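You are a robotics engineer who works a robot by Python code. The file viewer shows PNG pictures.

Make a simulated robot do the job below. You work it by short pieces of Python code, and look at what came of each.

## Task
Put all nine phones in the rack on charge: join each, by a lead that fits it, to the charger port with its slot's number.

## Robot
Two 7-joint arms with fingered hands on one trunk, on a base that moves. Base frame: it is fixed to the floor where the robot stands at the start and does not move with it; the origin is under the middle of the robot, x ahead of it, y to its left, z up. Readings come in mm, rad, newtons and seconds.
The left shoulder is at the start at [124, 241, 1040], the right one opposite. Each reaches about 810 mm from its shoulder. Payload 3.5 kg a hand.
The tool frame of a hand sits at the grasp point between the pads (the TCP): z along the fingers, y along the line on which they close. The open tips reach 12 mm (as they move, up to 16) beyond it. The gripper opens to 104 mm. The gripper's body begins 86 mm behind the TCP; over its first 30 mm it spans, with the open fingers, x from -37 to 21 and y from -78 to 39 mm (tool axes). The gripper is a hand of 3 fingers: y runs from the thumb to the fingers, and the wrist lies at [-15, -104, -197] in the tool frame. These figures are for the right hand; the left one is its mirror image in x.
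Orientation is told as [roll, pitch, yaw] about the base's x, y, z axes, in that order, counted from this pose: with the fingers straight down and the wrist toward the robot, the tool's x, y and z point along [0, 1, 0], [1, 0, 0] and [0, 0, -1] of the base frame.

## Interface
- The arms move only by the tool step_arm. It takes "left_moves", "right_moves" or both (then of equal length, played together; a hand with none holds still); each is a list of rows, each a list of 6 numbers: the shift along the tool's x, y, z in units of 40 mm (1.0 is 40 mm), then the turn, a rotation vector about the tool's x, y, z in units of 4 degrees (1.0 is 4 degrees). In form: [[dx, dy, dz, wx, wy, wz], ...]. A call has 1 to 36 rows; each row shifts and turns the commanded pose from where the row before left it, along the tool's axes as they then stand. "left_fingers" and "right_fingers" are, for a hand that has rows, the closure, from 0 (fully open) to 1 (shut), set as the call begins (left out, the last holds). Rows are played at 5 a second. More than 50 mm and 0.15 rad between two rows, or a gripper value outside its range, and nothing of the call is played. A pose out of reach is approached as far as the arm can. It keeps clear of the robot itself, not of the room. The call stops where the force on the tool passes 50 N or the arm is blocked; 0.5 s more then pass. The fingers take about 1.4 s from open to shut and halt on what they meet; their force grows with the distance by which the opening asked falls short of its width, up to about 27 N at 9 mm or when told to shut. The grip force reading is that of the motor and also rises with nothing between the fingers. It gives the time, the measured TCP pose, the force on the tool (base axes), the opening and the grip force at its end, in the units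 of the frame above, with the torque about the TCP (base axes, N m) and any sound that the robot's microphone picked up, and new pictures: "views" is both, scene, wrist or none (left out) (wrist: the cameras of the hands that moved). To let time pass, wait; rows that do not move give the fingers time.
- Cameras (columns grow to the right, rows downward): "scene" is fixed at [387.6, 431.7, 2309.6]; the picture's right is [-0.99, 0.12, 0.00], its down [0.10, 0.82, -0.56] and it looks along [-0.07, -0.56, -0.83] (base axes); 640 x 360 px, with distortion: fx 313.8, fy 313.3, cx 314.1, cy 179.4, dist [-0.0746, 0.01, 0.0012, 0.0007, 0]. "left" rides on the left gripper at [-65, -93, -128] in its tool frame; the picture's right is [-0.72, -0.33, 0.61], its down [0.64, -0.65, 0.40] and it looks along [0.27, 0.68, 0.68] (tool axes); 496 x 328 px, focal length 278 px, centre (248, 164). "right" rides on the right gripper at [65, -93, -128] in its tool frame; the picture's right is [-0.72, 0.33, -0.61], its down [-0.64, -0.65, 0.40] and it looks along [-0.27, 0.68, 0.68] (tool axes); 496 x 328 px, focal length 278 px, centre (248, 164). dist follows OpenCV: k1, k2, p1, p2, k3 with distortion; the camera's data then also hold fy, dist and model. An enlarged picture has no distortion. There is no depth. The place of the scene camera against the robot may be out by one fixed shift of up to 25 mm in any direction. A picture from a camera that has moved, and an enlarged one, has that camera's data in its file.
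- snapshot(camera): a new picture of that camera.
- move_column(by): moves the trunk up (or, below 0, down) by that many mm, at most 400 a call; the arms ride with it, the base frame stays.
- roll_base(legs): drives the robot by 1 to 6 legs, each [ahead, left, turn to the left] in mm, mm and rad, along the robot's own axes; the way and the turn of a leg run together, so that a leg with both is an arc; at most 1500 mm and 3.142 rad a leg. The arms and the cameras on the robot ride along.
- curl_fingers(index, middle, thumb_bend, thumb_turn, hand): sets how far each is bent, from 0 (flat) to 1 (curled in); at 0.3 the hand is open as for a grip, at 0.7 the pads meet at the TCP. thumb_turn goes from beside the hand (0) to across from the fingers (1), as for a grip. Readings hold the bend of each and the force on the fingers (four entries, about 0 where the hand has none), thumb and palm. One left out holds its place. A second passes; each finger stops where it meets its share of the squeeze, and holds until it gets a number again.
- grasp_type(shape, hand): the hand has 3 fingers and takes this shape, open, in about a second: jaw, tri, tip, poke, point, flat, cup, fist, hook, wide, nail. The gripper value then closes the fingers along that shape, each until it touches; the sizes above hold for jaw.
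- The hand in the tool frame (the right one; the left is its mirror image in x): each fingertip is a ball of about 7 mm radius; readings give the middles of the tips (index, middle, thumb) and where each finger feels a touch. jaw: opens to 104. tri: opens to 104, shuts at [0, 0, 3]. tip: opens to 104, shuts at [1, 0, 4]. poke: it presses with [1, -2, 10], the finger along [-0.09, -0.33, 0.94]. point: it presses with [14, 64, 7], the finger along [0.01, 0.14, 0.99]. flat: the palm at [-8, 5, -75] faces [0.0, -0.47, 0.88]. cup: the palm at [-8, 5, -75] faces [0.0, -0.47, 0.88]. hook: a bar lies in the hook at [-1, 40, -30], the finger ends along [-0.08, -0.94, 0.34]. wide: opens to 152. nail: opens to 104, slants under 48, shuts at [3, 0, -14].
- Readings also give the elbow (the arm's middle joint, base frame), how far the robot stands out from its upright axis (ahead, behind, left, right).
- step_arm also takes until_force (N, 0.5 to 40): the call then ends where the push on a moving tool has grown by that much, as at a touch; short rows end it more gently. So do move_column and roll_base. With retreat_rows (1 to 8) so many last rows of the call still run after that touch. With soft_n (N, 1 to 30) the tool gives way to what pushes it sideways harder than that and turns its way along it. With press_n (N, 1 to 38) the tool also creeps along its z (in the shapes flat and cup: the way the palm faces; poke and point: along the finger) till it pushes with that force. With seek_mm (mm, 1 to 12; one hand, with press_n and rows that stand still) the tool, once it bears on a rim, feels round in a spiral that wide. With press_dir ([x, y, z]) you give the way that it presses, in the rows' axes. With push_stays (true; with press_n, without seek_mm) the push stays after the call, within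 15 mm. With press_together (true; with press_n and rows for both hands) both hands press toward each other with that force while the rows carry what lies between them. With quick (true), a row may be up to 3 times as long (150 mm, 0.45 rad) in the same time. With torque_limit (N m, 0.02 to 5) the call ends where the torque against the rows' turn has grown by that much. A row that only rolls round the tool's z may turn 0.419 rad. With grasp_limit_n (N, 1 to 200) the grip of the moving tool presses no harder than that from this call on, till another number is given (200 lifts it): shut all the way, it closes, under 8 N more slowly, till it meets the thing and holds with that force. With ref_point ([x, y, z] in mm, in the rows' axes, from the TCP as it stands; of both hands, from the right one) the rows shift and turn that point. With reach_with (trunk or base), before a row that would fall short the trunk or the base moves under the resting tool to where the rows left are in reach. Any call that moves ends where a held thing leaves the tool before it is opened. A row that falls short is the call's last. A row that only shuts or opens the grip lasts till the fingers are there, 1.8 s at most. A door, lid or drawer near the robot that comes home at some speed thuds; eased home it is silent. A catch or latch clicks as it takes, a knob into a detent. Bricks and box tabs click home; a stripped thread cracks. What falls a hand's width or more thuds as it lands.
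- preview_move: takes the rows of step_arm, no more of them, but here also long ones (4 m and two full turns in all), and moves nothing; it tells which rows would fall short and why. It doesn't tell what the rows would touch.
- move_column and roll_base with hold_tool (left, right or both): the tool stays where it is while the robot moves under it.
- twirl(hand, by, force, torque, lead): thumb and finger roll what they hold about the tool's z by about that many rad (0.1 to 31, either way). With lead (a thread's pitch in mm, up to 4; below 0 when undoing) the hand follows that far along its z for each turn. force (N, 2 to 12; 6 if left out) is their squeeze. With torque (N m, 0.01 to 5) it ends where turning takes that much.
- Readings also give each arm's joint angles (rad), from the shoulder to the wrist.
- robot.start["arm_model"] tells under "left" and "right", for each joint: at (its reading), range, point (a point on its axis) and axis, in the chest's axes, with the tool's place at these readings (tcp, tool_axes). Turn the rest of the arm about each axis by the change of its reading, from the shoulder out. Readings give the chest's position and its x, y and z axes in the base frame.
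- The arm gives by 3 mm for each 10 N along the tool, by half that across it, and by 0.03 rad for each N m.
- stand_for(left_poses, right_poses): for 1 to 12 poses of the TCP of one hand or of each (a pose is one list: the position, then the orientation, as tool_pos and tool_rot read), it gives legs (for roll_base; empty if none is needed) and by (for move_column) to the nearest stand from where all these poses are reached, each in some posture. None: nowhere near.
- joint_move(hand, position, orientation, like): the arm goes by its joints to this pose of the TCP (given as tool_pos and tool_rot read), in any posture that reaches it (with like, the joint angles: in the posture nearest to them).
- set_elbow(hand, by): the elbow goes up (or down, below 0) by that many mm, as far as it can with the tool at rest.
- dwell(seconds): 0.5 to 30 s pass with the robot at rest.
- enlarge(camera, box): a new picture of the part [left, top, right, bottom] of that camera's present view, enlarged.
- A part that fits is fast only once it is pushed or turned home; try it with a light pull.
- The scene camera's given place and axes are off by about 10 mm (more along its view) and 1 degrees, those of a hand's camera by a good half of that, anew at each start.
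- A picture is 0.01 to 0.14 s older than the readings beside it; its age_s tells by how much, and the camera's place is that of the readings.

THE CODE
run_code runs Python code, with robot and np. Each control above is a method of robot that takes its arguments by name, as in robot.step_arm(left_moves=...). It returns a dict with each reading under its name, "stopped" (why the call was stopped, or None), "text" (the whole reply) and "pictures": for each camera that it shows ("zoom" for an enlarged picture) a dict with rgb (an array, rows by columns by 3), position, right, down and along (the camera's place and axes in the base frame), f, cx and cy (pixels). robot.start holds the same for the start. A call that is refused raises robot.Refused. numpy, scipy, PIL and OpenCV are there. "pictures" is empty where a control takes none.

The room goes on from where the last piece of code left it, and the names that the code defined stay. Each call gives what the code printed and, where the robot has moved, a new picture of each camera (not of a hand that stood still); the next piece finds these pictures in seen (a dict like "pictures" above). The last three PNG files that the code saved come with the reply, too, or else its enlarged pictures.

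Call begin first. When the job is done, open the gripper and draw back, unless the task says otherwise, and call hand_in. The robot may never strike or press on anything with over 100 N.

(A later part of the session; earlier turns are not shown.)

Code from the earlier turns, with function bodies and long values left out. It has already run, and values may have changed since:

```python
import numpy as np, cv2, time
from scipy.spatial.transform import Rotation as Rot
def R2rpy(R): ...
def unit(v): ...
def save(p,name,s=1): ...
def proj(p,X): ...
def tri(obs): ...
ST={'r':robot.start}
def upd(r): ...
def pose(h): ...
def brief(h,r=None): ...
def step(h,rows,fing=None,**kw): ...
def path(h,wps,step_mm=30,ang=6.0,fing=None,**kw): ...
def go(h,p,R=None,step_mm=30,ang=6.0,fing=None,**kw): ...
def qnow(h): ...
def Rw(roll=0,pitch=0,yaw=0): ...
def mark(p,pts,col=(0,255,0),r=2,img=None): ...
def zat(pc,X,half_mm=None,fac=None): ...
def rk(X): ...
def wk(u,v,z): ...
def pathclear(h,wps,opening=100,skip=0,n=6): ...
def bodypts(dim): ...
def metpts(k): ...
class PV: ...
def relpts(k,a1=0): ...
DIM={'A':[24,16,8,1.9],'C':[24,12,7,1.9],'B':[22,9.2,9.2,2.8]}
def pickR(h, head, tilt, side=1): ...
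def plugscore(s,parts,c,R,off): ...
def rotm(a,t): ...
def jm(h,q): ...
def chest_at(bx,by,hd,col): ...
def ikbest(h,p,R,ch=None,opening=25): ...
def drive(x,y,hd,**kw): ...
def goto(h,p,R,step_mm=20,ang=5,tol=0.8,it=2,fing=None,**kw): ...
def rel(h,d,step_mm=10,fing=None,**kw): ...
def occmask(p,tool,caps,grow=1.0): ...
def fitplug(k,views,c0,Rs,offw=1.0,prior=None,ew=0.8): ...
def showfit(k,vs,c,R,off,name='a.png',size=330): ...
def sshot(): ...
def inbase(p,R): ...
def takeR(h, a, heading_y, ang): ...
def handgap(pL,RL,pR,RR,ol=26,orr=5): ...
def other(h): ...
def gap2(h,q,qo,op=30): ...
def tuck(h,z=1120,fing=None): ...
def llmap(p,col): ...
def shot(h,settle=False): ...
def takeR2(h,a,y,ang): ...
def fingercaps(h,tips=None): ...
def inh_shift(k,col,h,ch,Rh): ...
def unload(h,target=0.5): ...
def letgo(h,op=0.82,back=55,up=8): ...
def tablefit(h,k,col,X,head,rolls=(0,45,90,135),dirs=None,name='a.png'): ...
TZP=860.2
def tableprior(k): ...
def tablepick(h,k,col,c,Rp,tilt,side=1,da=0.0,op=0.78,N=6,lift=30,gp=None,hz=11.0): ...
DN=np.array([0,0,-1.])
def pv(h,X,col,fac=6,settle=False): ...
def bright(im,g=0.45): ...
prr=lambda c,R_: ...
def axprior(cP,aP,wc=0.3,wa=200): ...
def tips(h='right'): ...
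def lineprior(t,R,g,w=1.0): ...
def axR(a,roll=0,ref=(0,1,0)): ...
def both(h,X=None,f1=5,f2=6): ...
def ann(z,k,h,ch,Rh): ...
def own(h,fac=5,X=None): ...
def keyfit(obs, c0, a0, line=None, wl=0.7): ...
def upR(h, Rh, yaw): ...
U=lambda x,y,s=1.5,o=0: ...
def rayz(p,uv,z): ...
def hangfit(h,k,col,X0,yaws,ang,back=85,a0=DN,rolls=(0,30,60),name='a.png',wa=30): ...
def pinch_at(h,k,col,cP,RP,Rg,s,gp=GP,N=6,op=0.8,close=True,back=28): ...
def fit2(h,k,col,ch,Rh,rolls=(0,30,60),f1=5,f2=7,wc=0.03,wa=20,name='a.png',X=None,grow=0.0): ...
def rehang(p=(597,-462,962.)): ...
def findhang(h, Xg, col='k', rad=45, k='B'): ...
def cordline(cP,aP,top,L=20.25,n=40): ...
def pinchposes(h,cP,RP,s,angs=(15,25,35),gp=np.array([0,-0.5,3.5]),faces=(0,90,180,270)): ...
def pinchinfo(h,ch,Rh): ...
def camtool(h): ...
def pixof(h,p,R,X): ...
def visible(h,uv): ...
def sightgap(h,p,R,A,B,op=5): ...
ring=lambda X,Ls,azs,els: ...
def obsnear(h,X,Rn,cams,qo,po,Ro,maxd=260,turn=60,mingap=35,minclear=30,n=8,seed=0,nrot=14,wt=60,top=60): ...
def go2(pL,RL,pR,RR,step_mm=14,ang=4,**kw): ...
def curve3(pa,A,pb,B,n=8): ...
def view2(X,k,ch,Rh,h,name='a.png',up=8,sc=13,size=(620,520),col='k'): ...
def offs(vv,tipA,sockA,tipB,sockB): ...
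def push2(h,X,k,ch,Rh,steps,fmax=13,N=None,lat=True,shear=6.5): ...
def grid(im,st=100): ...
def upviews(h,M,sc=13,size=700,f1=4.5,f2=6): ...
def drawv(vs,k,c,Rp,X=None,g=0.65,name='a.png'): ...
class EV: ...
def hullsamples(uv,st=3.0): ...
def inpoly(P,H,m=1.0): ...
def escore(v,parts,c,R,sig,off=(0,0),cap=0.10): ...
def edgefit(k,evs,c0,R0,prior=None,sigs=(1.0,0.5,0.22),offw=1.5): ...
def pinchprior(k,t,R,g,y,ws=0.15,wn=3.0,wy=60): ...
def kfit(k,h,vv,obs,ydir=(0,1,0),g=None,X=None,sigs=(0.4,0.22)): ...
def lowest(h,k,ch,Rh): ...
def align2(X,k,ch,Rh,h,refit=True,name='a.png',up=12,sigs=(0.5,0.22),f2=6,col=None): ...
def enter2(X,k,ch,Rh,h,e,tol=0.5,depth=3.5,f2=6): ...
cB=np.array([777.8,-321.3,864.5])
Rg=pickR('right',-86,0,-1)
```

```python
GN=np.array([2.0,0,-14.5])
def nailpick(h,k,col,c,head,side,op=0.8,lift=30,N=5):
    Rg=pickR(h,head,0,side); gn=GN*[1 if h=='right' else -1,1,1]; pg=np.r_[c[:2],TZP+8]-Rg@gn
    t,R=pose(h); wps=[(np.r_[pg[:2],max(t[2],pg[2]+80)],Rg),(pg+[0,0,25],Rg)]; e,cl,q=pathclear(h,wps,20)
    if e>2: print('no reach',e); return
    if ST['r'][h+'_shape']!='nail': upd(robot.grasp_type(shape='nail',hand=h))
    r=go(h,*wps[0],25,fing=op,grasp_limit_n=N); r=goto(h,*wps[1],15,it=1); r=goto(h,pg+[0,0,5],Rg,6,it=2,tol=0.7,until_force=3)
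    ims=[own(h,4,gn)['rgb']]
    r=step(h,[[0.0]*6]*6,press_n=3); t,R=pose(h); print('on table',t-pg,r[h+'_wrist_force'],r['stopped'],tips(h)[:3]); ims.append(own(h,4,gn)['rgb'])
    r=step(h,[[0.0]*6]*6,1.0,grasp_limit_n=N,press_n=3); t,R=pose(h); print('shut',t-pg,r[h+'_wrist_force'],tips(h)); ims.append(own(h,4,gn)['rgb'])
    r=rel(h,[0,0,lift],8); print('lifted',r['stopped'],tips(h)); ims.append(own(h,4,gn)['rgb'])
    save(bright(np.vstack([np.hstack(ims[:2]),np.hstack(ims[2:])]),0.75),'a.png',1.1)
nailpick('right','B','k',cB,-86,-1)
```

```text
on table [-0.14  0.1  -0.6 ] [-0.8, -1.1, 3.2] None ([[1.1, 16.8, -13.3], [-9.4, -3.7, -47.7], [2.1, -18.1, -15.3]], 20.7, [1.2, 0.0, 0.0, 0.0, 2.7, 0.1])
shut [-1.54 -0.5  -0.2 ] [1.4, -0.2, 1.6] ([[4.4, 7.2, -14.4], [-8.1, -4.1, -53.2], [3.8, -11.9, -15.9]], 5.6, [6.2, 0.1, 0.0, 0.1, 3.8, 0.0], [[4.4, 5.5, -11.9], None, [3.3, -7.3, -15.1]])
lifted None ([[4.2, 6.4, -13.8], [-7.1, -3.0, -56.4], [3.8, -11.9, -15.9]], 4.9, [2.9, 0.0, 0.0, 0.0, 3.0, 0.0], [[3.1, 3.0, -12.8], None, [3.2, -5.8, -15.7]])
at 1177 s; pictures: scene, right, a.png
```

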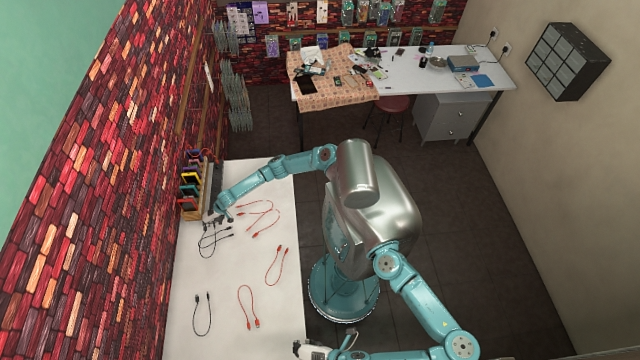

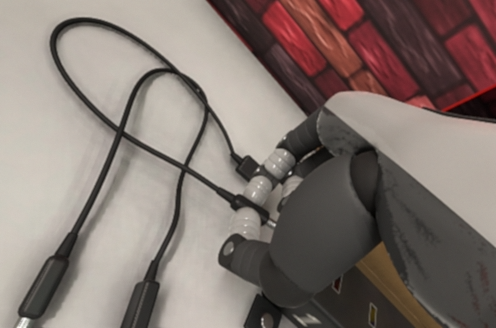

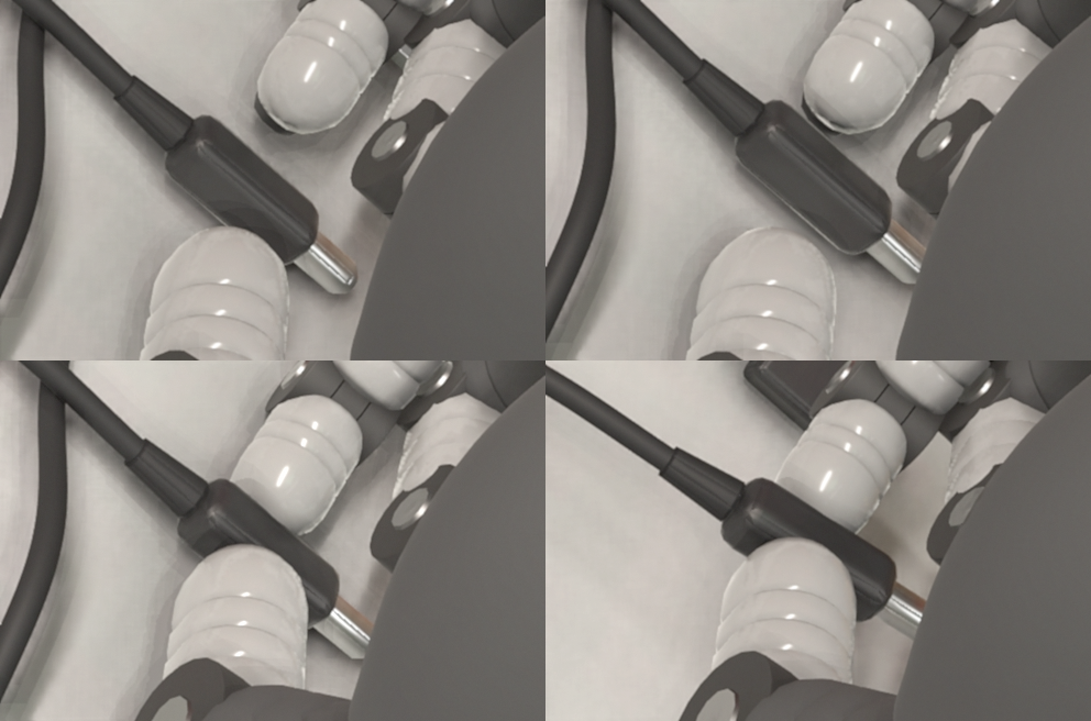

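```python
t,R=pose('right'); RH=takeR('right',DN,95,65); pH=np.array([620,-90,1290.])
wps=[(np.array([775,-270,1000.]),R),(np.array([750,-250,1120.]),takeR('right',DN,30,20)),(np.array([720,-240,1260.]),takeR('right',DN,60,45)),(pH,RH)]
e,cl,q=pathclear('right',wps,10); print(e,cl,q,jm('right',q))
r=path('right',wps[:2],12,ang=4,grasp_limit_n=6); print(tips()); a=zat(sshot(),np.array([760,-260,900.]),fac=6)['rgb']
r=path('right',wps[2:3],12,ang=4); print(tips()); b=zat(sshot(),np.array([740,-260,1000.]),fac=4)['rgb']
save(np.hstack([a,b]),'a.png',1.1)
```

```text
0.008561242717528582 29.156024117301286 [ 1.47  0.62 -0.97  2.21  0.75 -1.31 -0.38] 0.30729095423102804
([[4.2, 6.4, -13.8], [-8.5, -2.3, -57.9], [1.7, -11.2, -16.4]], 3.4, [4.6, 0.1, 0.0, 0.0, 4.4, 0.0], [[3.8, 2.4, -14.0], None, [3.0, -6.2, -15.2]])
([[4.0, 6.7, -14.1], [-8.1, -1.3, -58.7], [3.4, -11.0, -15.0]], 2.8, [5.2, 0.0, 0.0, 0.0, 4.8, 0.1], [[4.1, 2.1, -14.3], None, [2.1, -6.9, -14.7]])
at 1186 s; pictures: scene, right, a.png
```

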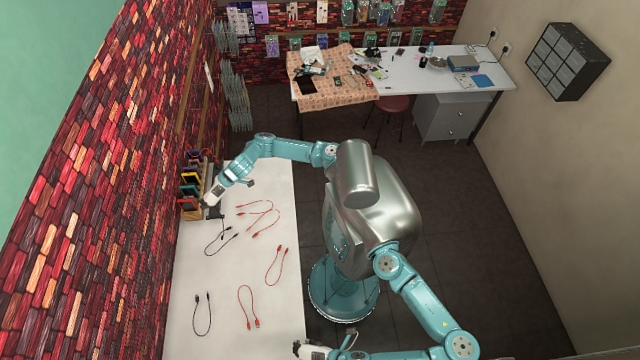

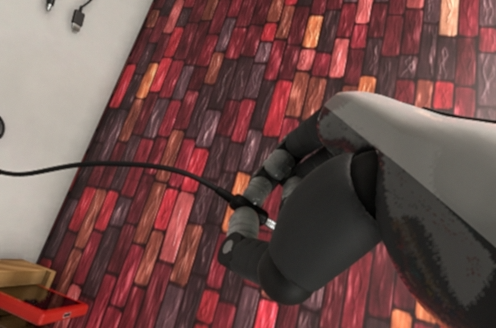

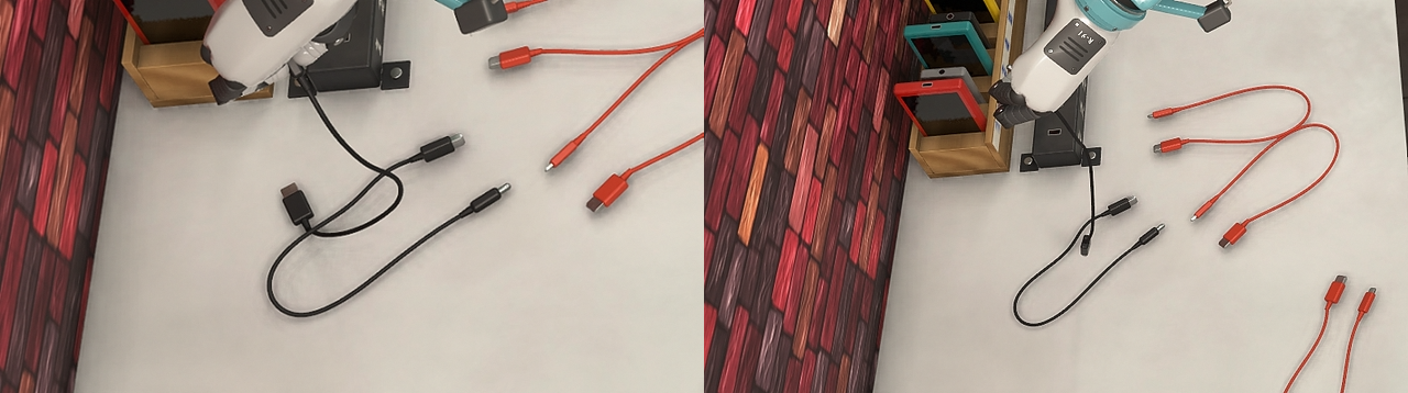

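```python
r=path('right',wps[3:],12,ang=4); brief('right'); print(tips())
def standoff(h,X0,yaw,ang,back,op=0.76,a0=DN):
    Rr=takeR(h,a0,yaw,ang); pg=X0-Rr[:,2]*back; e,cl,q=pathclear(h,[(pg,Rr)],20); g=gap2(h,q,qnow(other(h))); print('standoff',round(e,1),round(cl),round(g),q)
    if e>3 or cl<15 or g<20: return False
    go(h,pg,Rr,20,fing=op); return True
X0=np.array([635,-80,965.]); standoff('left',X0,-45,25,150); upd(robot.dwell(seconds=3))
pl=shot('left'); save(mark(pl,[X0]),'a.png',1.5)
```

```text
right t 1191.9 pos [ 621.2  -89.1 1290.7] rpy [-64.6  -0.3  95.1] F [-0.2  0.4 -0.3] w 2.5 gf 6.0 stop None
([[4.2, 7.3, -14.2], [-8.1, -1.3, -58.7], [3.4, -11.0, -15.0]], 2.5, [4.4, 0.0, 0.1, 0.1, 4.5, 0.0], [[3.5, 3.0, -13.7], None, [4.4, -6.4, -13.1]])
standoff 0.0 230 0 [ 1.38  0.03 -1.29  1.68  0.67 -1.46  0.34]
at 1195 s; pictures: scene, right, a.png
```

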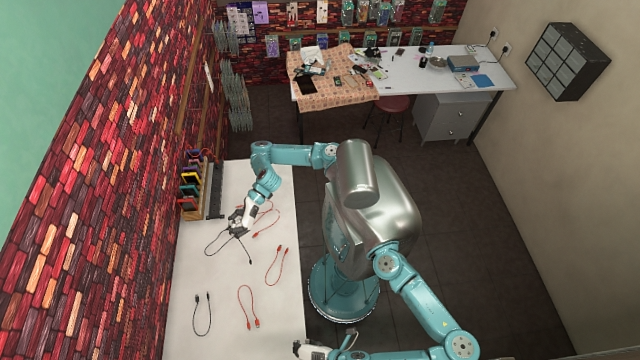

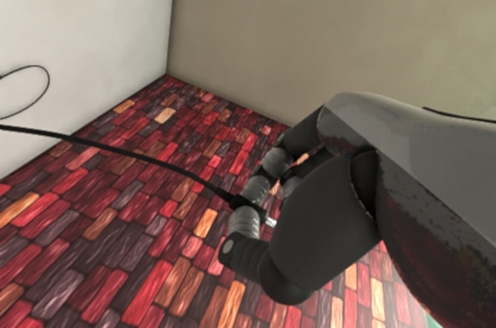

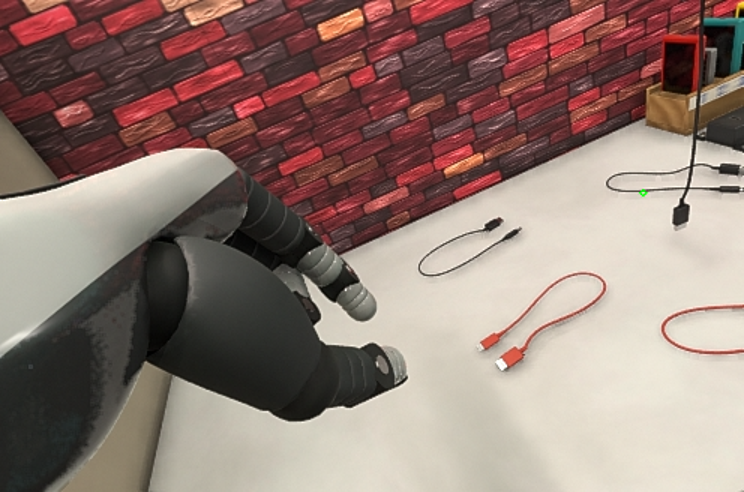

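```python
ps_=sshot(); zs=zat(ps_,np.array([610,-70,950.]),fac=8); 
def darkblob(z,col,X,rad):
    L=cv2.GaussianBlur(np.asarray(llmap(z,col),np.float32),(0,0),3.5*z['f']/np.linalg.norm(X-z['position'])); uv=proj(z,X); yy,xx=np.mgrid[:L.shape[0],:L.shape[1]]
    L[np.hypot(xx-uv[0],yy-uv[1])>rad*z['f']/np.linalg.norm(X-z['position'])]=-1e9; j,i=np.unravel_index(L.argmax(),L.shape); return (i+0.5,j+0.5)
uv=darkblob(zs,'k',np.array([610,-70,950.]),45); X0,res=tri([(pl,(454,142)),(zs,uv)]); print(X0,res)
def hangfit(h,k,col,X0,poses,back=100,a0=DN,rolls=(0,45,90,135),name='a.png',wa=20,op=0.76):
    vs=[]
    for yaw,ang in poses:
        if standoff(h,X0,yaw,ang,back,op,a0): vs.append(pv(h,X0,col,4,True))
    res=fitplug(k,vs,X0,[axR(a0,r_) for r_ in rolls],prior=axprior(X0,a0,0.01,wa))
    for s,c,R,off in res[:3]: print(round(s,1),c,R[:,0],'face',round(np.degrees(np.arctan2(R[1,2],R[0,2]))%180),off.ravel())
    s,c,Rp,off=res[0]; showfit(k,vs,c,Rp,off,name,400); return c,Rp,vs
cP,RP,vs=hangfit('left','A','k',X0,((0,35),(-50,35)))
```

```text
[594.31 -91.56 948.95] [0.02 0.02]
standoff 54.1 160 -1 [ 1.24 -0.36 -1.37  1.14  0.23 -1.9   0.87]
standoff 0.0 160 57 [ 1.16  0.05 -1.42  1.86  0.33 -1.5   0.32]
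-425.9 [593.72 -85.83 946.38] [-0.02 -0.01 -1.  ] face 175 [-0.01  0.08]
-417.5 [592.3  -86.01 947.75] [-0.08 -0.01 -1.  ] face 164 [-0.    0.01]
-405.2 [593.1  -85.91 947.33] [-0.09 -0.01 -1.  ] face 17 [0.1  0.11]
at 1200 s; pictures: scene, left, a.png
```

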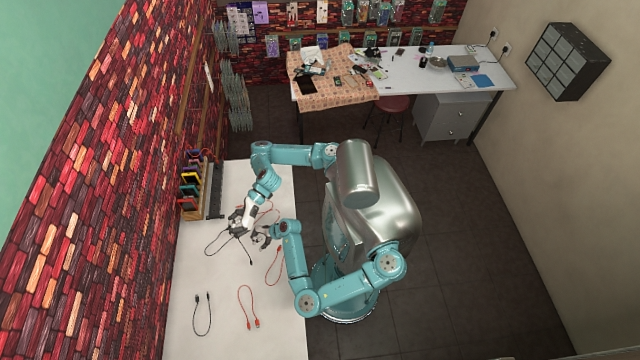

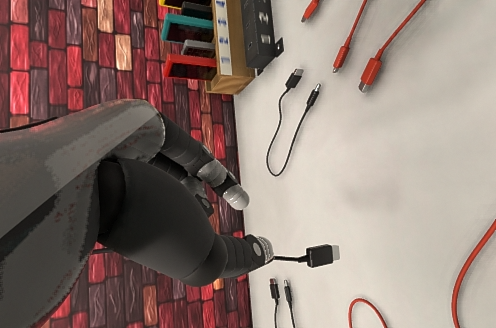

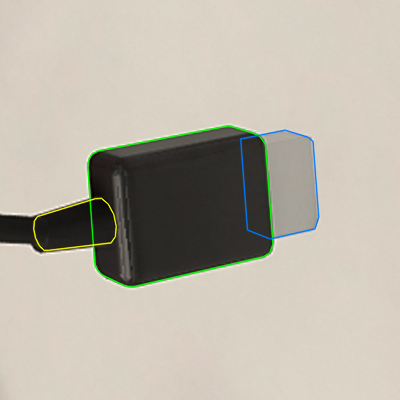

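```python
t,R=pose('right')
for dy in (-70,-55,55,70):
    Rn=rotm([0,0,1],np.radians(dy))@R; e,cl,q=pathclear('right',[(t,Rn)],10); print(dy,round(e,1),round(cl),q,round(jm('right',q),2),round(gap2('right',q,qnow('left'))))
for yaw in (-40,-60,-90,-120,-140):
    Rg=takeR('left',DN,yaw,57); e,cl,q=pathclear('left',[(cP-Rg[:,2]*80,Rg),(cP,Rg)],20); print(yaw,round(e,1),round(cl),q,round(jm('left',q),2),round(gap2('left',q,qnow('right'))))
```

```text
-70 0.2 321 [ 2.19 -0.07 -1.85  1.46  1.06 -1.95  0.67] 0.06 44
-55 0.2 326 [ 2.07  0.11 -1.67  1.73  0.83 -1.93  0.54] 0.08 23
55 0.0 283 [ 1.36  0.68 -0.77  1.63  2.07 -1.18 -1.91] 0.79 126
70 0.0 231 [ 1.42  0.56 -0.78  1.33  2.24 -1.46 -2.18] 0.54 128
-40 0.0 76 [ 1.09 -0.03 -1.73  1.53 -0.11 -1.49  0.49] 0.37 153
-60 0.0 76 [ 1.16  0.17 -1.8   1.72 -0.12 -1.16  0.41] 0.57 179
-90 0.0 76 [ 1.18  0.41 -1.74  1.74  0.01 -0.47  0.03] 0.77 221
-120 0.0 76 [ 1.54  0.31 -2.19  1.44  0.51  0.34 -0.34] 0.38 216
-140 0.2 76 [ 1.48  0.21 -2.14  1.06  0.05  0.87 -0.05] 0.43 210
at 1200 s; pictures: none, as the robot has not moved
```

```python
r=go('right',t,rotm([0,0,1],np.radians(75))@R,20,ang=4); print(tips()); upd(robot.dwell(seconds=4))
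pl=shot('left'); zs=zat(sshot(),np.array([615,-100,950.]),fac=8); zl=zat(pl,np.array([615,-100,950.]),fac=2)
save(np.hstack([zl['rgb'],zs['rgb'][:328]]),'a.png',1.2)
X0=findhang('left',np.array([615,-105,947.]),'k',45,'A')
```

```text
([[4.2, 5.7, -14.8], [-8.1, -1.3, -58.7], [3.4, -11.0, -15.0]], 3.5, [4.7, 0.0, 0.1, 0.1, 4.8, 0.0], [[3.6, 1.9, -14.8], None, [3.9, -7.0, -15.0]])
found 254 [ 612. -117.  947.]
at 1209 s; pictures: scene, right, a.png
```

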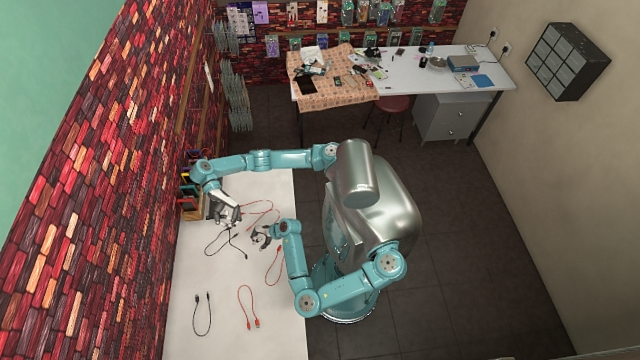

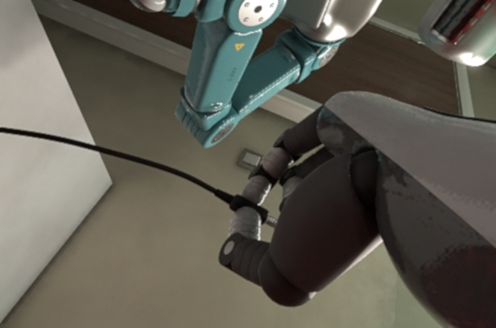

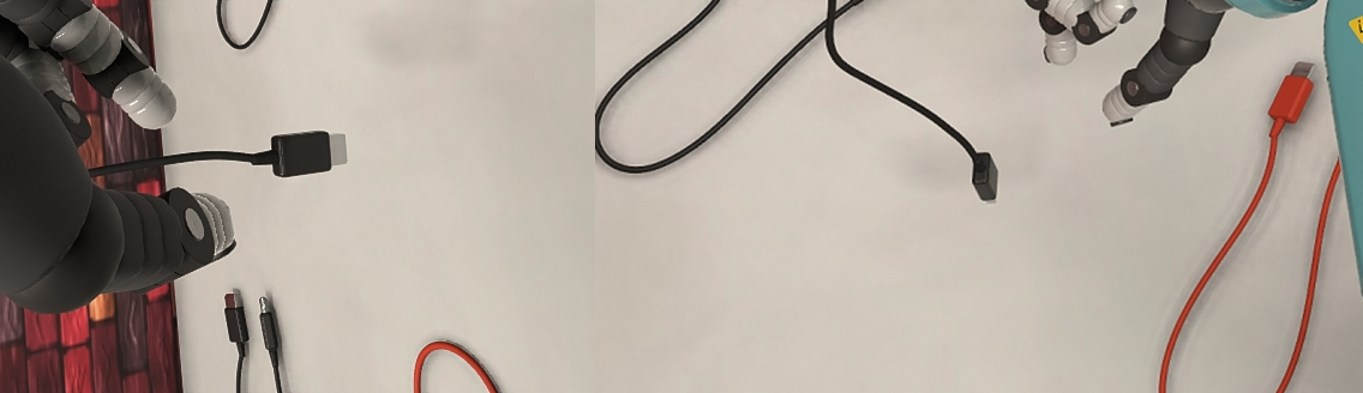

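```python
cP,RP,vs=hangfit('left','A','k',X0,((-45,35),(-95,35)))
```

```text
standoff 0.0 158 122 [ 1.23 -0.09 -1.47  1.66  0.34 -1.49  0.42]
standoff 0.0 158 115 [ 1.44  0.37 -1.62  1.83  1.08 -0.68 -0.5 ]
-820.8 [ 612.86 -117.68  948.62] [-0.02  0.01 -1.  ] face 0 [-0.4   0.16  0.37 -0.27]
-818.1 [ 612.27 -117.61  949.11] [-0.02  0.   -1.  ] face 6 [-0.38 -0.18  0.48 -0.1 ]
-801.7 [ 612.52 -117.67  948.98] [-0.02  0.02 -1.  ] face 163 [-0.27 -0.02  0.38 -0.09]
at 1213 s; pictures: scene, left, a.png
```

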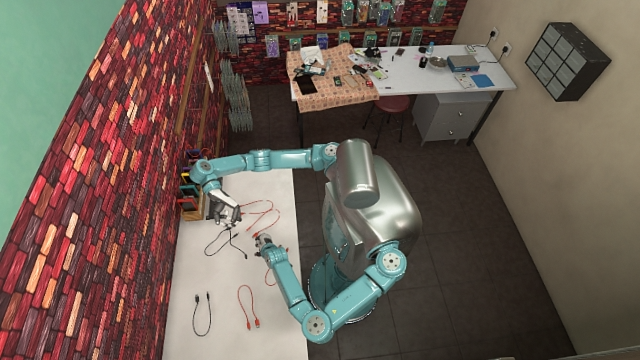

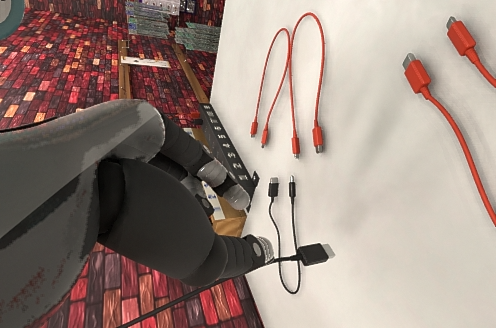

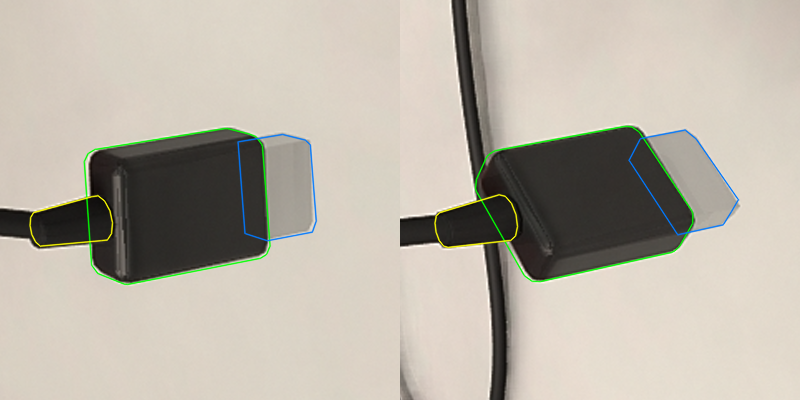

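```python
for yaw in (-150,-165,-178,-25,-10):
    Rg=takeR('left',DN,yaw,57); Rm=takeR('left',DN,(-95+yaw)/2,45); wps=[(cP-Rm[:,2]*100,Rm),(cP-Rg[:,2]*80,Rg),(cP,Rg)]; e,cl,q=pathclear('left',wps,20)
    row=[]
    for by,hd in ((-140,0.24),(-40,0.24),(-140,-0.2),(-40,-0.2),(-250,0.5),(-300,0.24)):
        res=ikbest('left',cP,Rg,chest_at(102,by,hd,380)); row.append(None if res is None else round(float(res[0]),2))
    print(yaw,round(e,1),round(cl),q,round(jm('left',q),2),round(gap2('left',q,qnow('right'))),row)
```

```text
-150 0.3 79 [ 1.09 -0.15 -0.73  0.41  1.67 -1.51 -2.96] 0.04 192 [0.33, None, 0.96, 0.94, None, None]
-165 36.5 79 [ 1.07 -0.19 -0.52  0.46  1.37 -1.68 -2.96] 0.04 181 [None, None, 0.68, 0.75, None, None]
-178 65.7 79 [ 1.08 -0.19 -0.57  0.52  1.36 -1.77 -2.96] 0.04 164 [None, None, 0.34, 0.39, None, None]
-25 66.6 79 [ 0.98 -0.34 -1.57  1.05 -0.2  -1.54  0.48] 0.06 148 [0.06, None, 0.34, 0.19, 0.13, 0.52]
-10 102.1 79 [ 1.13 -0.36 -1.78  0.98  0.13 -1.73  0.72] 0.04 163 [None, None, 0.19, None, None, 0.36]
at 1213 s; pictures: none, as the robot has not moved
```

```python
Rg=takeR('left',RP[:,0],-142,56); Rm=takeR('left',DN,-118,45); r=go('left',cP-Rm[:,2]*100,Rm,15)
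chA,RhA=pinch_at('left','A','k',cP,RP,Rg,-2.5,gp=np.array([-0.5,-0.8,3.6]),N=3,op=0.75)
```

```text
tool err [ 0.2  -0.37 -0.28] image off [ 0.73 -0.3 ] total [-0.52 -0.42  0.05]
([[-0.8, 11.3, 5.0], [8.2, -3.5, -52.1], [0.6, -7.9, 3.5]], 0.6, [3.7, 0.0, 0.0, 0.1, 3.7, 0.0], [[0.3, 6.0, 5.2], None, [-1.2, -2.4, 3.4]])
([[-0.8, 11.3, 5.0], [8.2, -3.5, -52.1], [0.6, -7.9, 3.5]], 0.8, [3.8, 0.0, 0.0, 0.0, 3.7, 0.0], [[0.1, 5.9, 4.2], None, [-2.1, -1.8, 2.9]])
at 1223 s; pictures: scene, left, a.png
```

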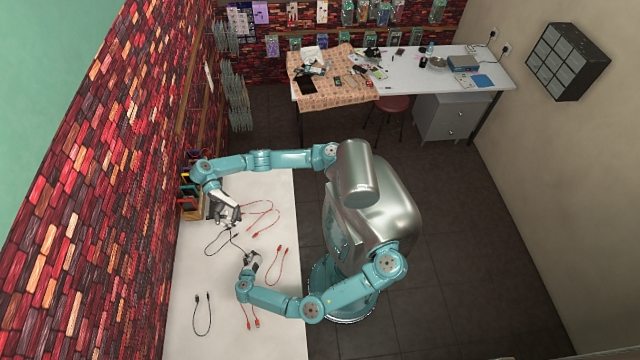

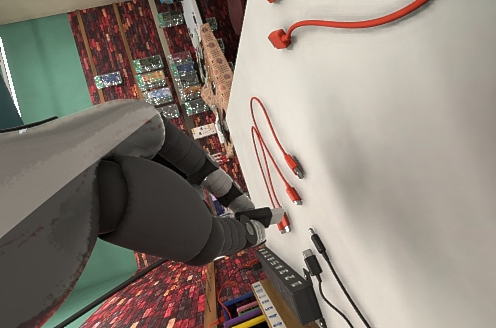

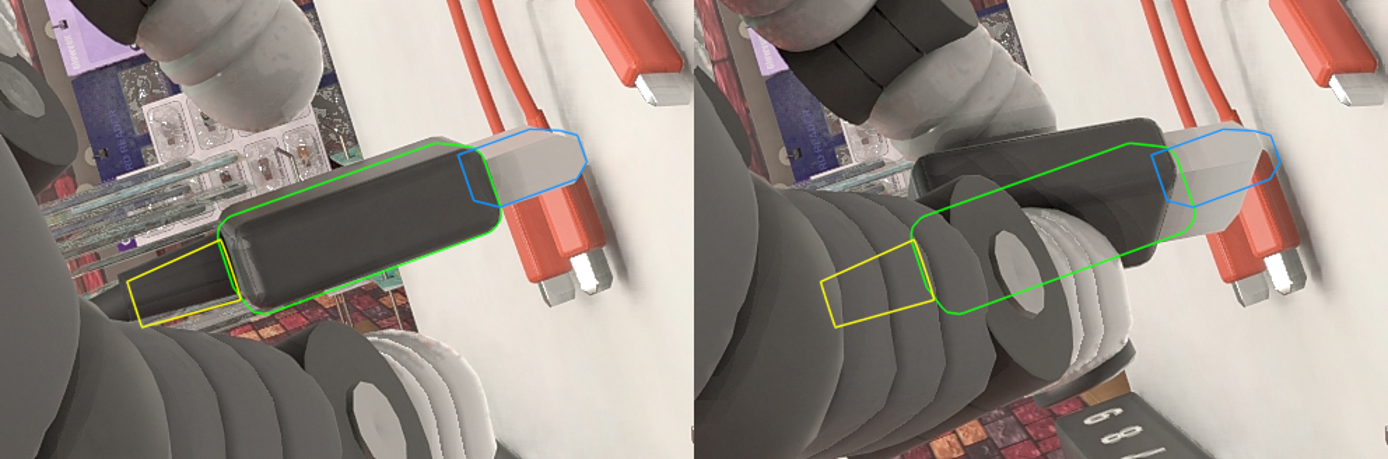

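```python
def safe(h,wps,op=10,mincl=12,mingap=15,step_mm=14,ang=5,**kw):
    e,cl,q=pathclear(h,wps,op); o=other(h); po,Ro=pose(o); t,R=pose(h); gs=[]; prev=(t,R)
    for p,Rn in wps:
        for f in (0.33,0.66,1.0):
            pp=prev[0]+(p-prev[0])*f; RR=prev[1]@Rot.from_rotvec(Rot.from_matrix(prev[1].T@Rn).as_rotvec()*f).as_matrix()
            gs.append(handgap(pp,RR,po,Ro,op,20)[0] if h=='left' else handgap(po,Ro,pp,RR,20,op)[0])
        prev=(p,Rn)
    g=min(min(gs),gap2(h,q,qnow(o)))
    if e>4 or cl<mincl or g<mingap: raise RuntimeError(f'{h} path: err {e:.1f} clear {cl:.0f} gap {g:.0f} q {q}')
    r=path(h,wps,step_mm,ang,**kw)
    if r['stopped']: raise RuntimeError('stopped '+str(r['stopped']))
    return r
RLH=Rw(-70,0,-40); RRH=Rw(-29,0,79); RIb=Rw(56,0,-95)
r=step('left',[[0.0]*6]*3,None,grasp_limit_n=7); print(tips('left'))
safe('left',[inbase([520,40,1050],RIb)])
safe('right',[inbase([500,-130,1240],Rw(-50,0,110)),inbase([490,-170,1060],RRH)]); print(tips(),np.linalg.norm(pose('left')[0]-pose('right')[0]))
safe('left',[inbase([498,7,1200],RLH),inbase([470,16,1280],RLH)]); print(tips('left'),qnow('left'))
safe('right',[inbase([495,20,975],RRH)]); print(tips())
pr=shot('right'); save(np.hstack([pr['rgb'],shot('left')['rgb']]),'a.png',1.3)
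```

```text
([[-1.7, 9.6, 3.7], [8.7, -3.2, -56.8], [0.6, -7.9, 3.5]], 0.9, [8.2, 0.1, 0.1, 0.1, 8.2, 0.0], [[0.1, 5.8, 4.2], None, [-1.5, -2.0, 3.0]])
([[3.1, 7.0, -13.9], [-8.1, -1.3, -58.7], [2.8, -11.0, -14.9]], 1.7, [5.6, 0.0, 0.0, 0.0, 5.8, 0.1], [[3.3, 3.2, -14.2], None, [3.1, -6.4, -14.3]]) 213.03570123338486
([[-1.1, 7.4, 3.9], [8.1, -2.2, -59.1], [-0.8, -6.8, 2.7]], 0.8, [6.6, 0.1, 0.0, 0.0, 6.4, 0.1], [[-1.7, 3.5, 3.2], None, [-1.1, -4.9, 2.4]]) [ 1.35  0.56 -0.92  1.47  2.18 -1.09  0.49]
([[4.2, 6.2, -13.7], [-8.1, -1.3, -58.7], [2.8, -11.0, -14.9]], 2.1, [6.7, 0.0, 0.0, 0.0, 5.7, 0.0], [[3.0, 2.3, -12.5], None, [3.2, -6.1, -14.3]])
at 1243 s; pictures: scene, right, left, a.png
```

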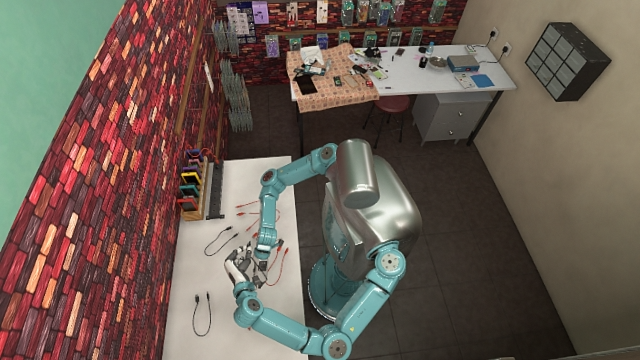

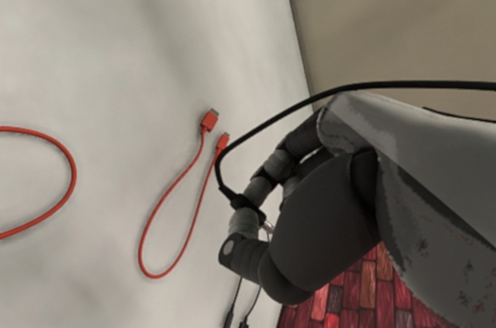

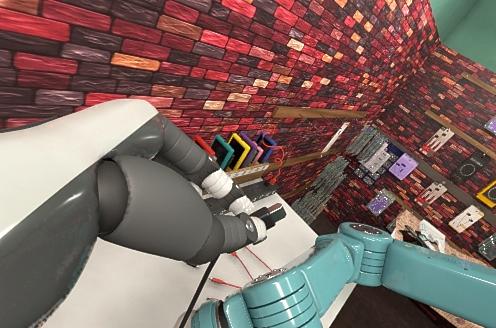

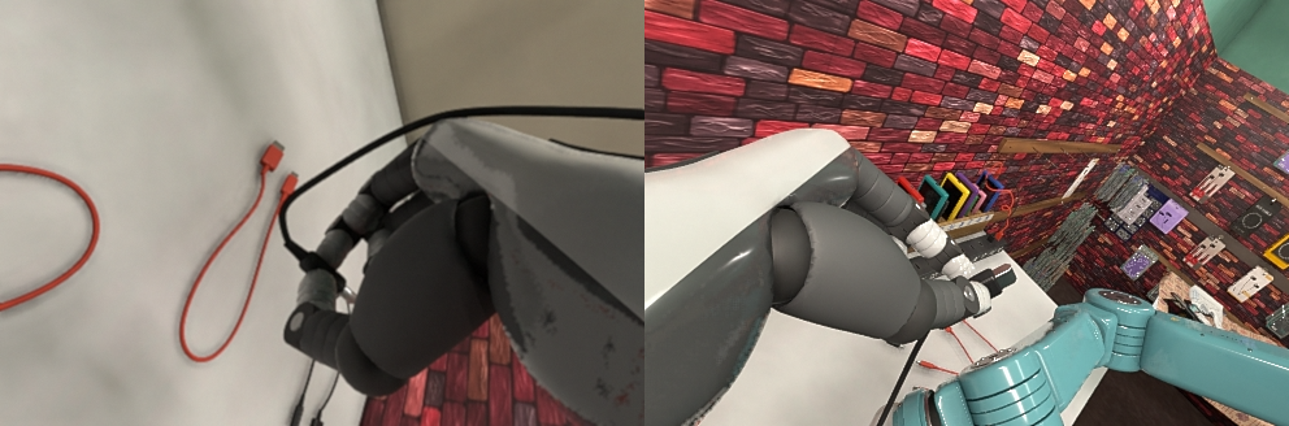

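```python
r=step('right',[[0.0]*6]*4,0.7); t,R=pose('right')
r=path('right',[(t-R[:,2]*20-R[:,1]*20,R),(t-R[:,2]*50-R[:,1]*90,R)],8,until_force=3); print(r['stopped'],tips('left'))
upd(robot.grasp_type(shape='tip',hand='right')); r=step('right',[[0.0]*6]*5,0.78); upd(robot.dwell(seconds=3))
pr=shot('right'); save(np.hstack([pr['rgb'],zat(sshot(),inbase([490,20,1000],R)[0],fac=5)['rgb'][:328]]),'a.png',1.3)
```

```text
None ([[-1.1, 7.4, 3.9], [8.1, -2.2, -59.1], [-0.8, -6.8, 2.7]], 1.6, [7.1, 0.1, 0.1, 0.0, 7.0, 0.1], [[-1.3, 3.6, 2.7], None, [-0.6, -3.9, 2.9]])
at 1257 s; pictures: scene, right, a.png
```

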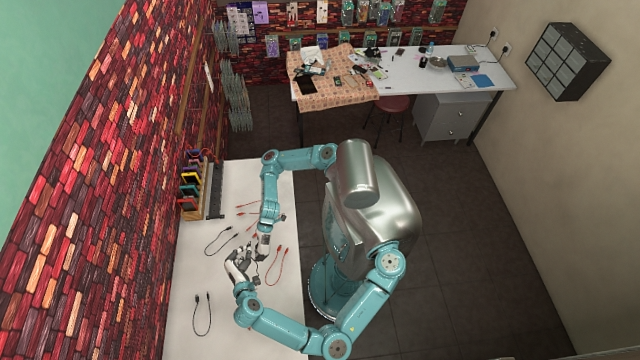

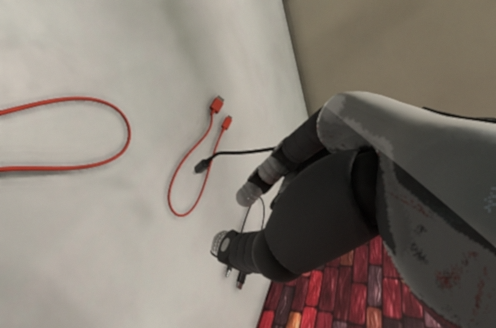

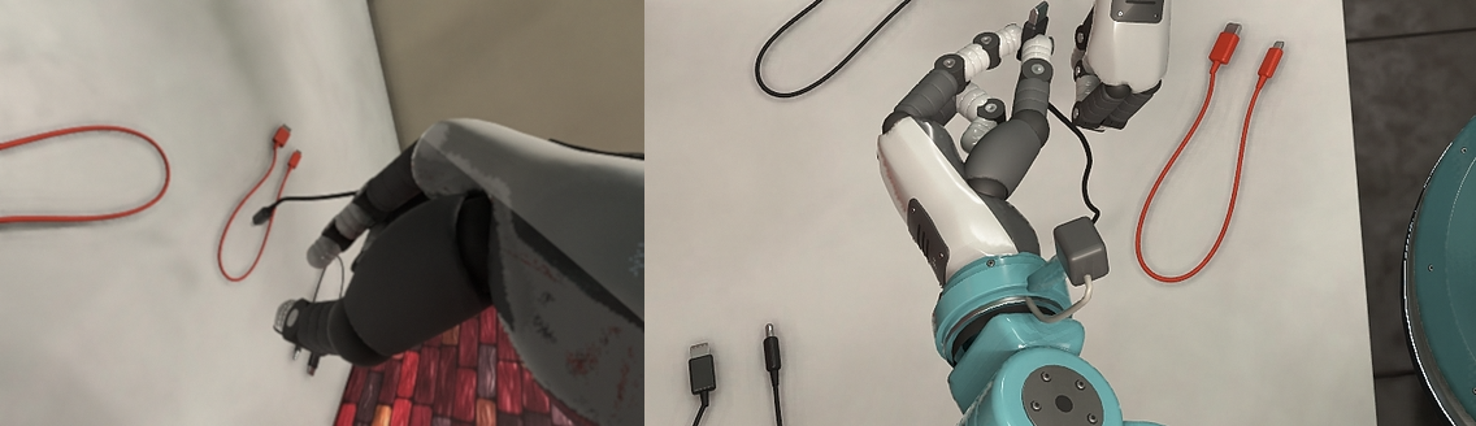

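```python
def hangfit2(h,k,col,X0,poses,back=105,name='a.png',op=0.78,rad=35):
    zs=[]
    for yaw,ang in poses:
        if standoff(h,X0,yaw,ang,back,op):
            pc=shot(h,True); z=zat(pc,X0,fac=3.2); z['tool']=pc['tool']; z['mask']=occmask(z,pc['tool'],fingercaps(h),0.5); zs.append(z)
    vs=[PV(z,col,z['mask']) for z in zs]; parts=[bodypts(DIM[k]),relpts(k),metpts(k)]
    # coarse place: voxel with the most plug-coloured surround in all views
    g=np.arange(-rad,rad+1,2.); G=X0+np.stack(np.meshgrid(g,g,g,indexing='ij'),-1).reshape(-1,3); sc=np.zeros(len(G))
    for z in zs:
        L=np.asarray(llmap(z,col),np.float32).copy(); L[np.asarray(z['mask'])>0]=min(0,L.min()); L=cv2.GaussianBlur(L,(0,0),3.5*z['f']/np.linalg.norm(X0-z['position'])); uv=proj(z,G); ok=(uv[:,0]>0)&(uv[:,0]<L.shape[1]-1)&(uv[:,1]>0)&(uv[:,1]<L.shape[0]-1)
        s=np.full(len(G),L.min()); s[ok]=L[uv[ok,1].astype(int),uv[ok,0].astype(int)]; sc+=s
    G1=G[G[:,2]>TZP+25]; sc=sc[G[:,2]>TZP+25]; X1=G1[sc.argmax()]; cand=[]; rg=np.random.default_rng(1)
    for i in range(500):
        a=unit(DN+rg.normal(0,0.5,3)*[1,1,0]); c=X1+rg.normal(0,1.5,3); Rp=axR(a,rg.uniform(0,180)); cand.append((-sum(plugscore(v,parts,c,Rp,(0,0)) for v in vs),c,Rp))
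    cand.sort(key=lambda a:a[0]); res=[]
    for s,c,Rp in cand[:2]: res+=fitplug(k,vs,c,[Rp,Rp@rotm([1,0,0],0.8),Rp@rotm([1,0,0],-0.8)])
    res.sort(key=lambda a:a[0])
    for s,c,R,off in res[:3]: print(round(s,1),c,R[:,0],'face',round(np.degrees(np.arctan2(R[1,2],R[0,2]))%180),off.ravel())
    s,c,Rp,off=res[0]; showfit(k,vs,c,Rp,off,name,400); return c,Rp,vs
X0=rayz(pr,(202,166),958); print(X0)
cP,RP,vs=hangfit2('right','B','k',X0,((100,32),(55,32)))
opts=pinchposes('right',cP,RP,-4.5)
```

```text
[558.12 -35.22 958.  ]
standoff 0.0 153 124 [ 1.08  0.52 -1.22  2.23  0.7  -1.23 -0.13]
standoff 0.0 176 105 [ 1.12  0.06 -1.33  1.94  0.26 -1.85  0.55]
-221.9 [573.3  -13.38 937.75] [ 0.52  0.18 -0.84] face 58 [-0.06  0.09 -0.05  0.  ]
-221.5 [572.77 -13.63 938.39] [ 0.52  0.17 -0.83] face 57 [-0.13  0.19 -0.03 -0.2 ]
-221.0 [572.3  -13.76 938.79] [ 0.52  0.17 -0.84] face 139 [-0.08  0.31 -0.06 -0.43]
0 face 0 ang 15 rpy [   5.   27. -122.] cl 66 jm 0.35 cord [-23.0, -19.6, -12.4] gap 37 [ 1.51 -0.02 -1.79  1.18  1.53 -1.51 -2.65]
1 face 0 ang 25 rpy [  -5.   27. -122.] cl 66 jm 0.15 cord [-31.6, -19.6, -8.0] gap 39 [ 1.47  0.03 -1.72  1.13  1.6  -1.51 -2.85]
2 face 90 ang 15 rpy [-44.  18. 138.] cl 69 jm 0.78 cord [4.7, 7.5, 14.5] gap 133 [ 1.33  0.48 -1.7   1.73  1.16 -0.61 -1.19]
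3 face 90 ang 25 rpy [-54.  18. 138.] cl 69 jm 0.61 cord [7.1, 9.0, 20.0] gap 168 [ 1.46  0.51 -1.96  1.78  0.82 -0.31 -0.88]
4 face 90 ang 35 rpy [-64.  18. 138.] cl 69 jm 0.6 cord [10.3, 11.1, 24.6] gap 203 [ 1.38  0.56 -1.97  1.79  0.23 -0.19 -0.49]
5 face 180 ang 15 rpy [-35. -27.  58.] cl 67 jm 0.67 cord [-5.9, 7.1, 11.5] gap 213 [ 0.87  0.33 -1.57  1.84 -0.45 -1.27  0.94]
6 face 180 ang 25 rpy [-45. -27.  58.] cl 56 jm 0.59 cord [0.4, 9.0, 17.9] gap 224 [ 0.87  0.24 -1.63  1.76 -0.57 -1.41  0.91]
7 face 180 ang 35 rpy [-55. -27.  58.] cl 32 jm 0.51 cord [6.1, 11.1, 23.5] gap 237 [ 0.8   0.15 -1.63  1.64 -0.72 -1.5   0.83]
at 1261 s; pictures: scene, right, a.png
```

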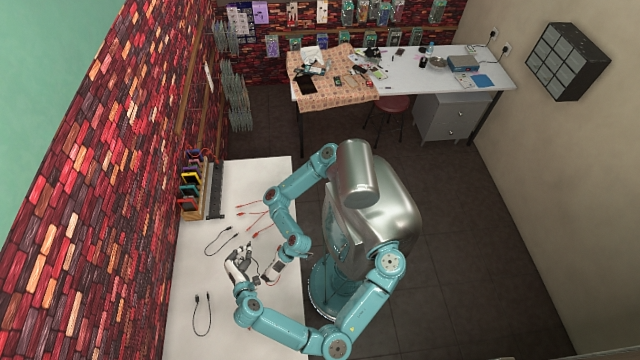

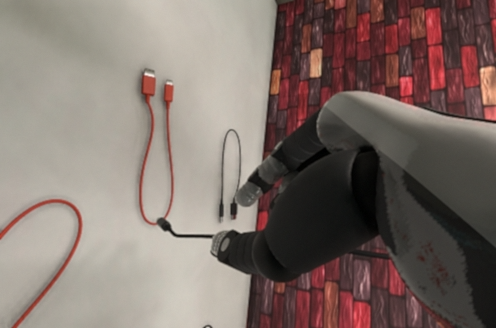

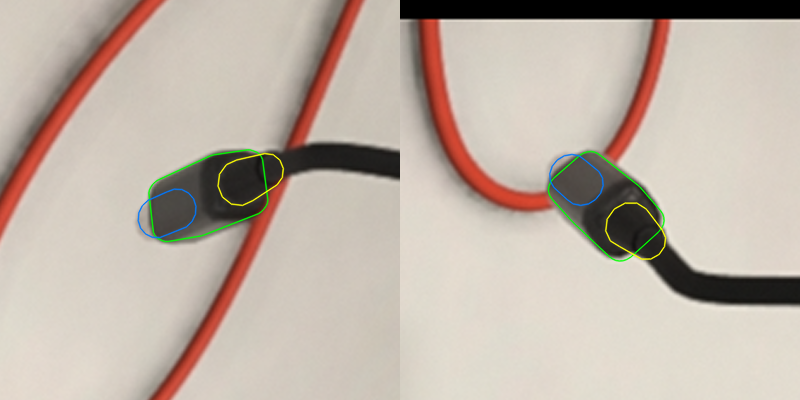

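```python
def approach_refit(h,k,col,cP,RP,vs,Rg,s,back=75):
    pg=cP+RP[:,0]*s; t,R=pose(h); mid=R@Rot.from_rotvec(Rot.from_matrix(R.T@Rg).as_rotvec()*0.5).as_matrix()
    safe(h,[(cP-mid[:,2]*110,mid),(pg-Rg[:,2]*back,Rg)],20,mincl=8); v=pv(h,cP,col,5,True); vs=vs+[v]
    res=fitplug(k,vs,cP,[RP,RP@rotm([1,0,0],0.35),RP@rotm([1,0,0],-0.35)]); s_,c,Rp,off=res[0]; print('refit',c-cP,Rp[:,0],'roll change',round(np.degrees(np.arctan2(Rp[:,2]@RP[:,1],Rp[:,2]@RP[:,2]))),off.ravel())
    showfit(k,vs,c,Rp,off,'b.png',330); return c,Rp,vs
yv=RP@rotm([1,0,0],np.radians(90))[:,2]; Rg=takeR2('right',RP[:,0],yv,18)
cP,RP,vs=approach_refit('right','B','k',cP,RP,vs,Rg,-4.5)
def nearface(RP,y,k):
    C=[RP[:,2],-RP[:,2]]+([RP[:,1],-RP[:,1]] if k=='B' else []); return max(C,key=lambda c:c@y)
Rg=takeR2('right',RP[:,0],nearface(RP,Rg[:,1],'B'),18)
chB,RhB=pinch_at('right','B','k',cP,RP,Rg,-5,gp=np.array([0,-0.5,3.5]),N=3)
```

```text
refit [ 0.89  0.18 -1.01] [ 0.52  0.15 -0.84] roll change 2 [ 0.28 -0.18 -0.06  0.09 -0.31 -0.  ]
tool err [ 0.11 -1.05  0.88] image off [-1.29  1.96] total [-0.21 -2.76  2.46]
now [-0.67 -2.15  1.77]
([[1.0, 5.8, 4.3], [-9.2, -4.1, -52.5], [-0.3, -9.1, 3.0]], 0.1, [2.8, 0.1, 0.0, 0.0, 2.9, 0.0], [[0.7, 3.7, 4.0], None, [0.9, -4.3, 3.0]])
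([[1.0, 5.8, 4.3], [-9.6, -3.6, -52.8], [-0.3, -9.1, 3.0]], 0.1, [2.8, 0.0, 0.0, 0.1, 2.9, 0.0], [[1.5, 3.5, 4.7], None, [1.1, -5.1, 3.2]])
at 1275 s; pictures: scene, right, b.png, a.png
```

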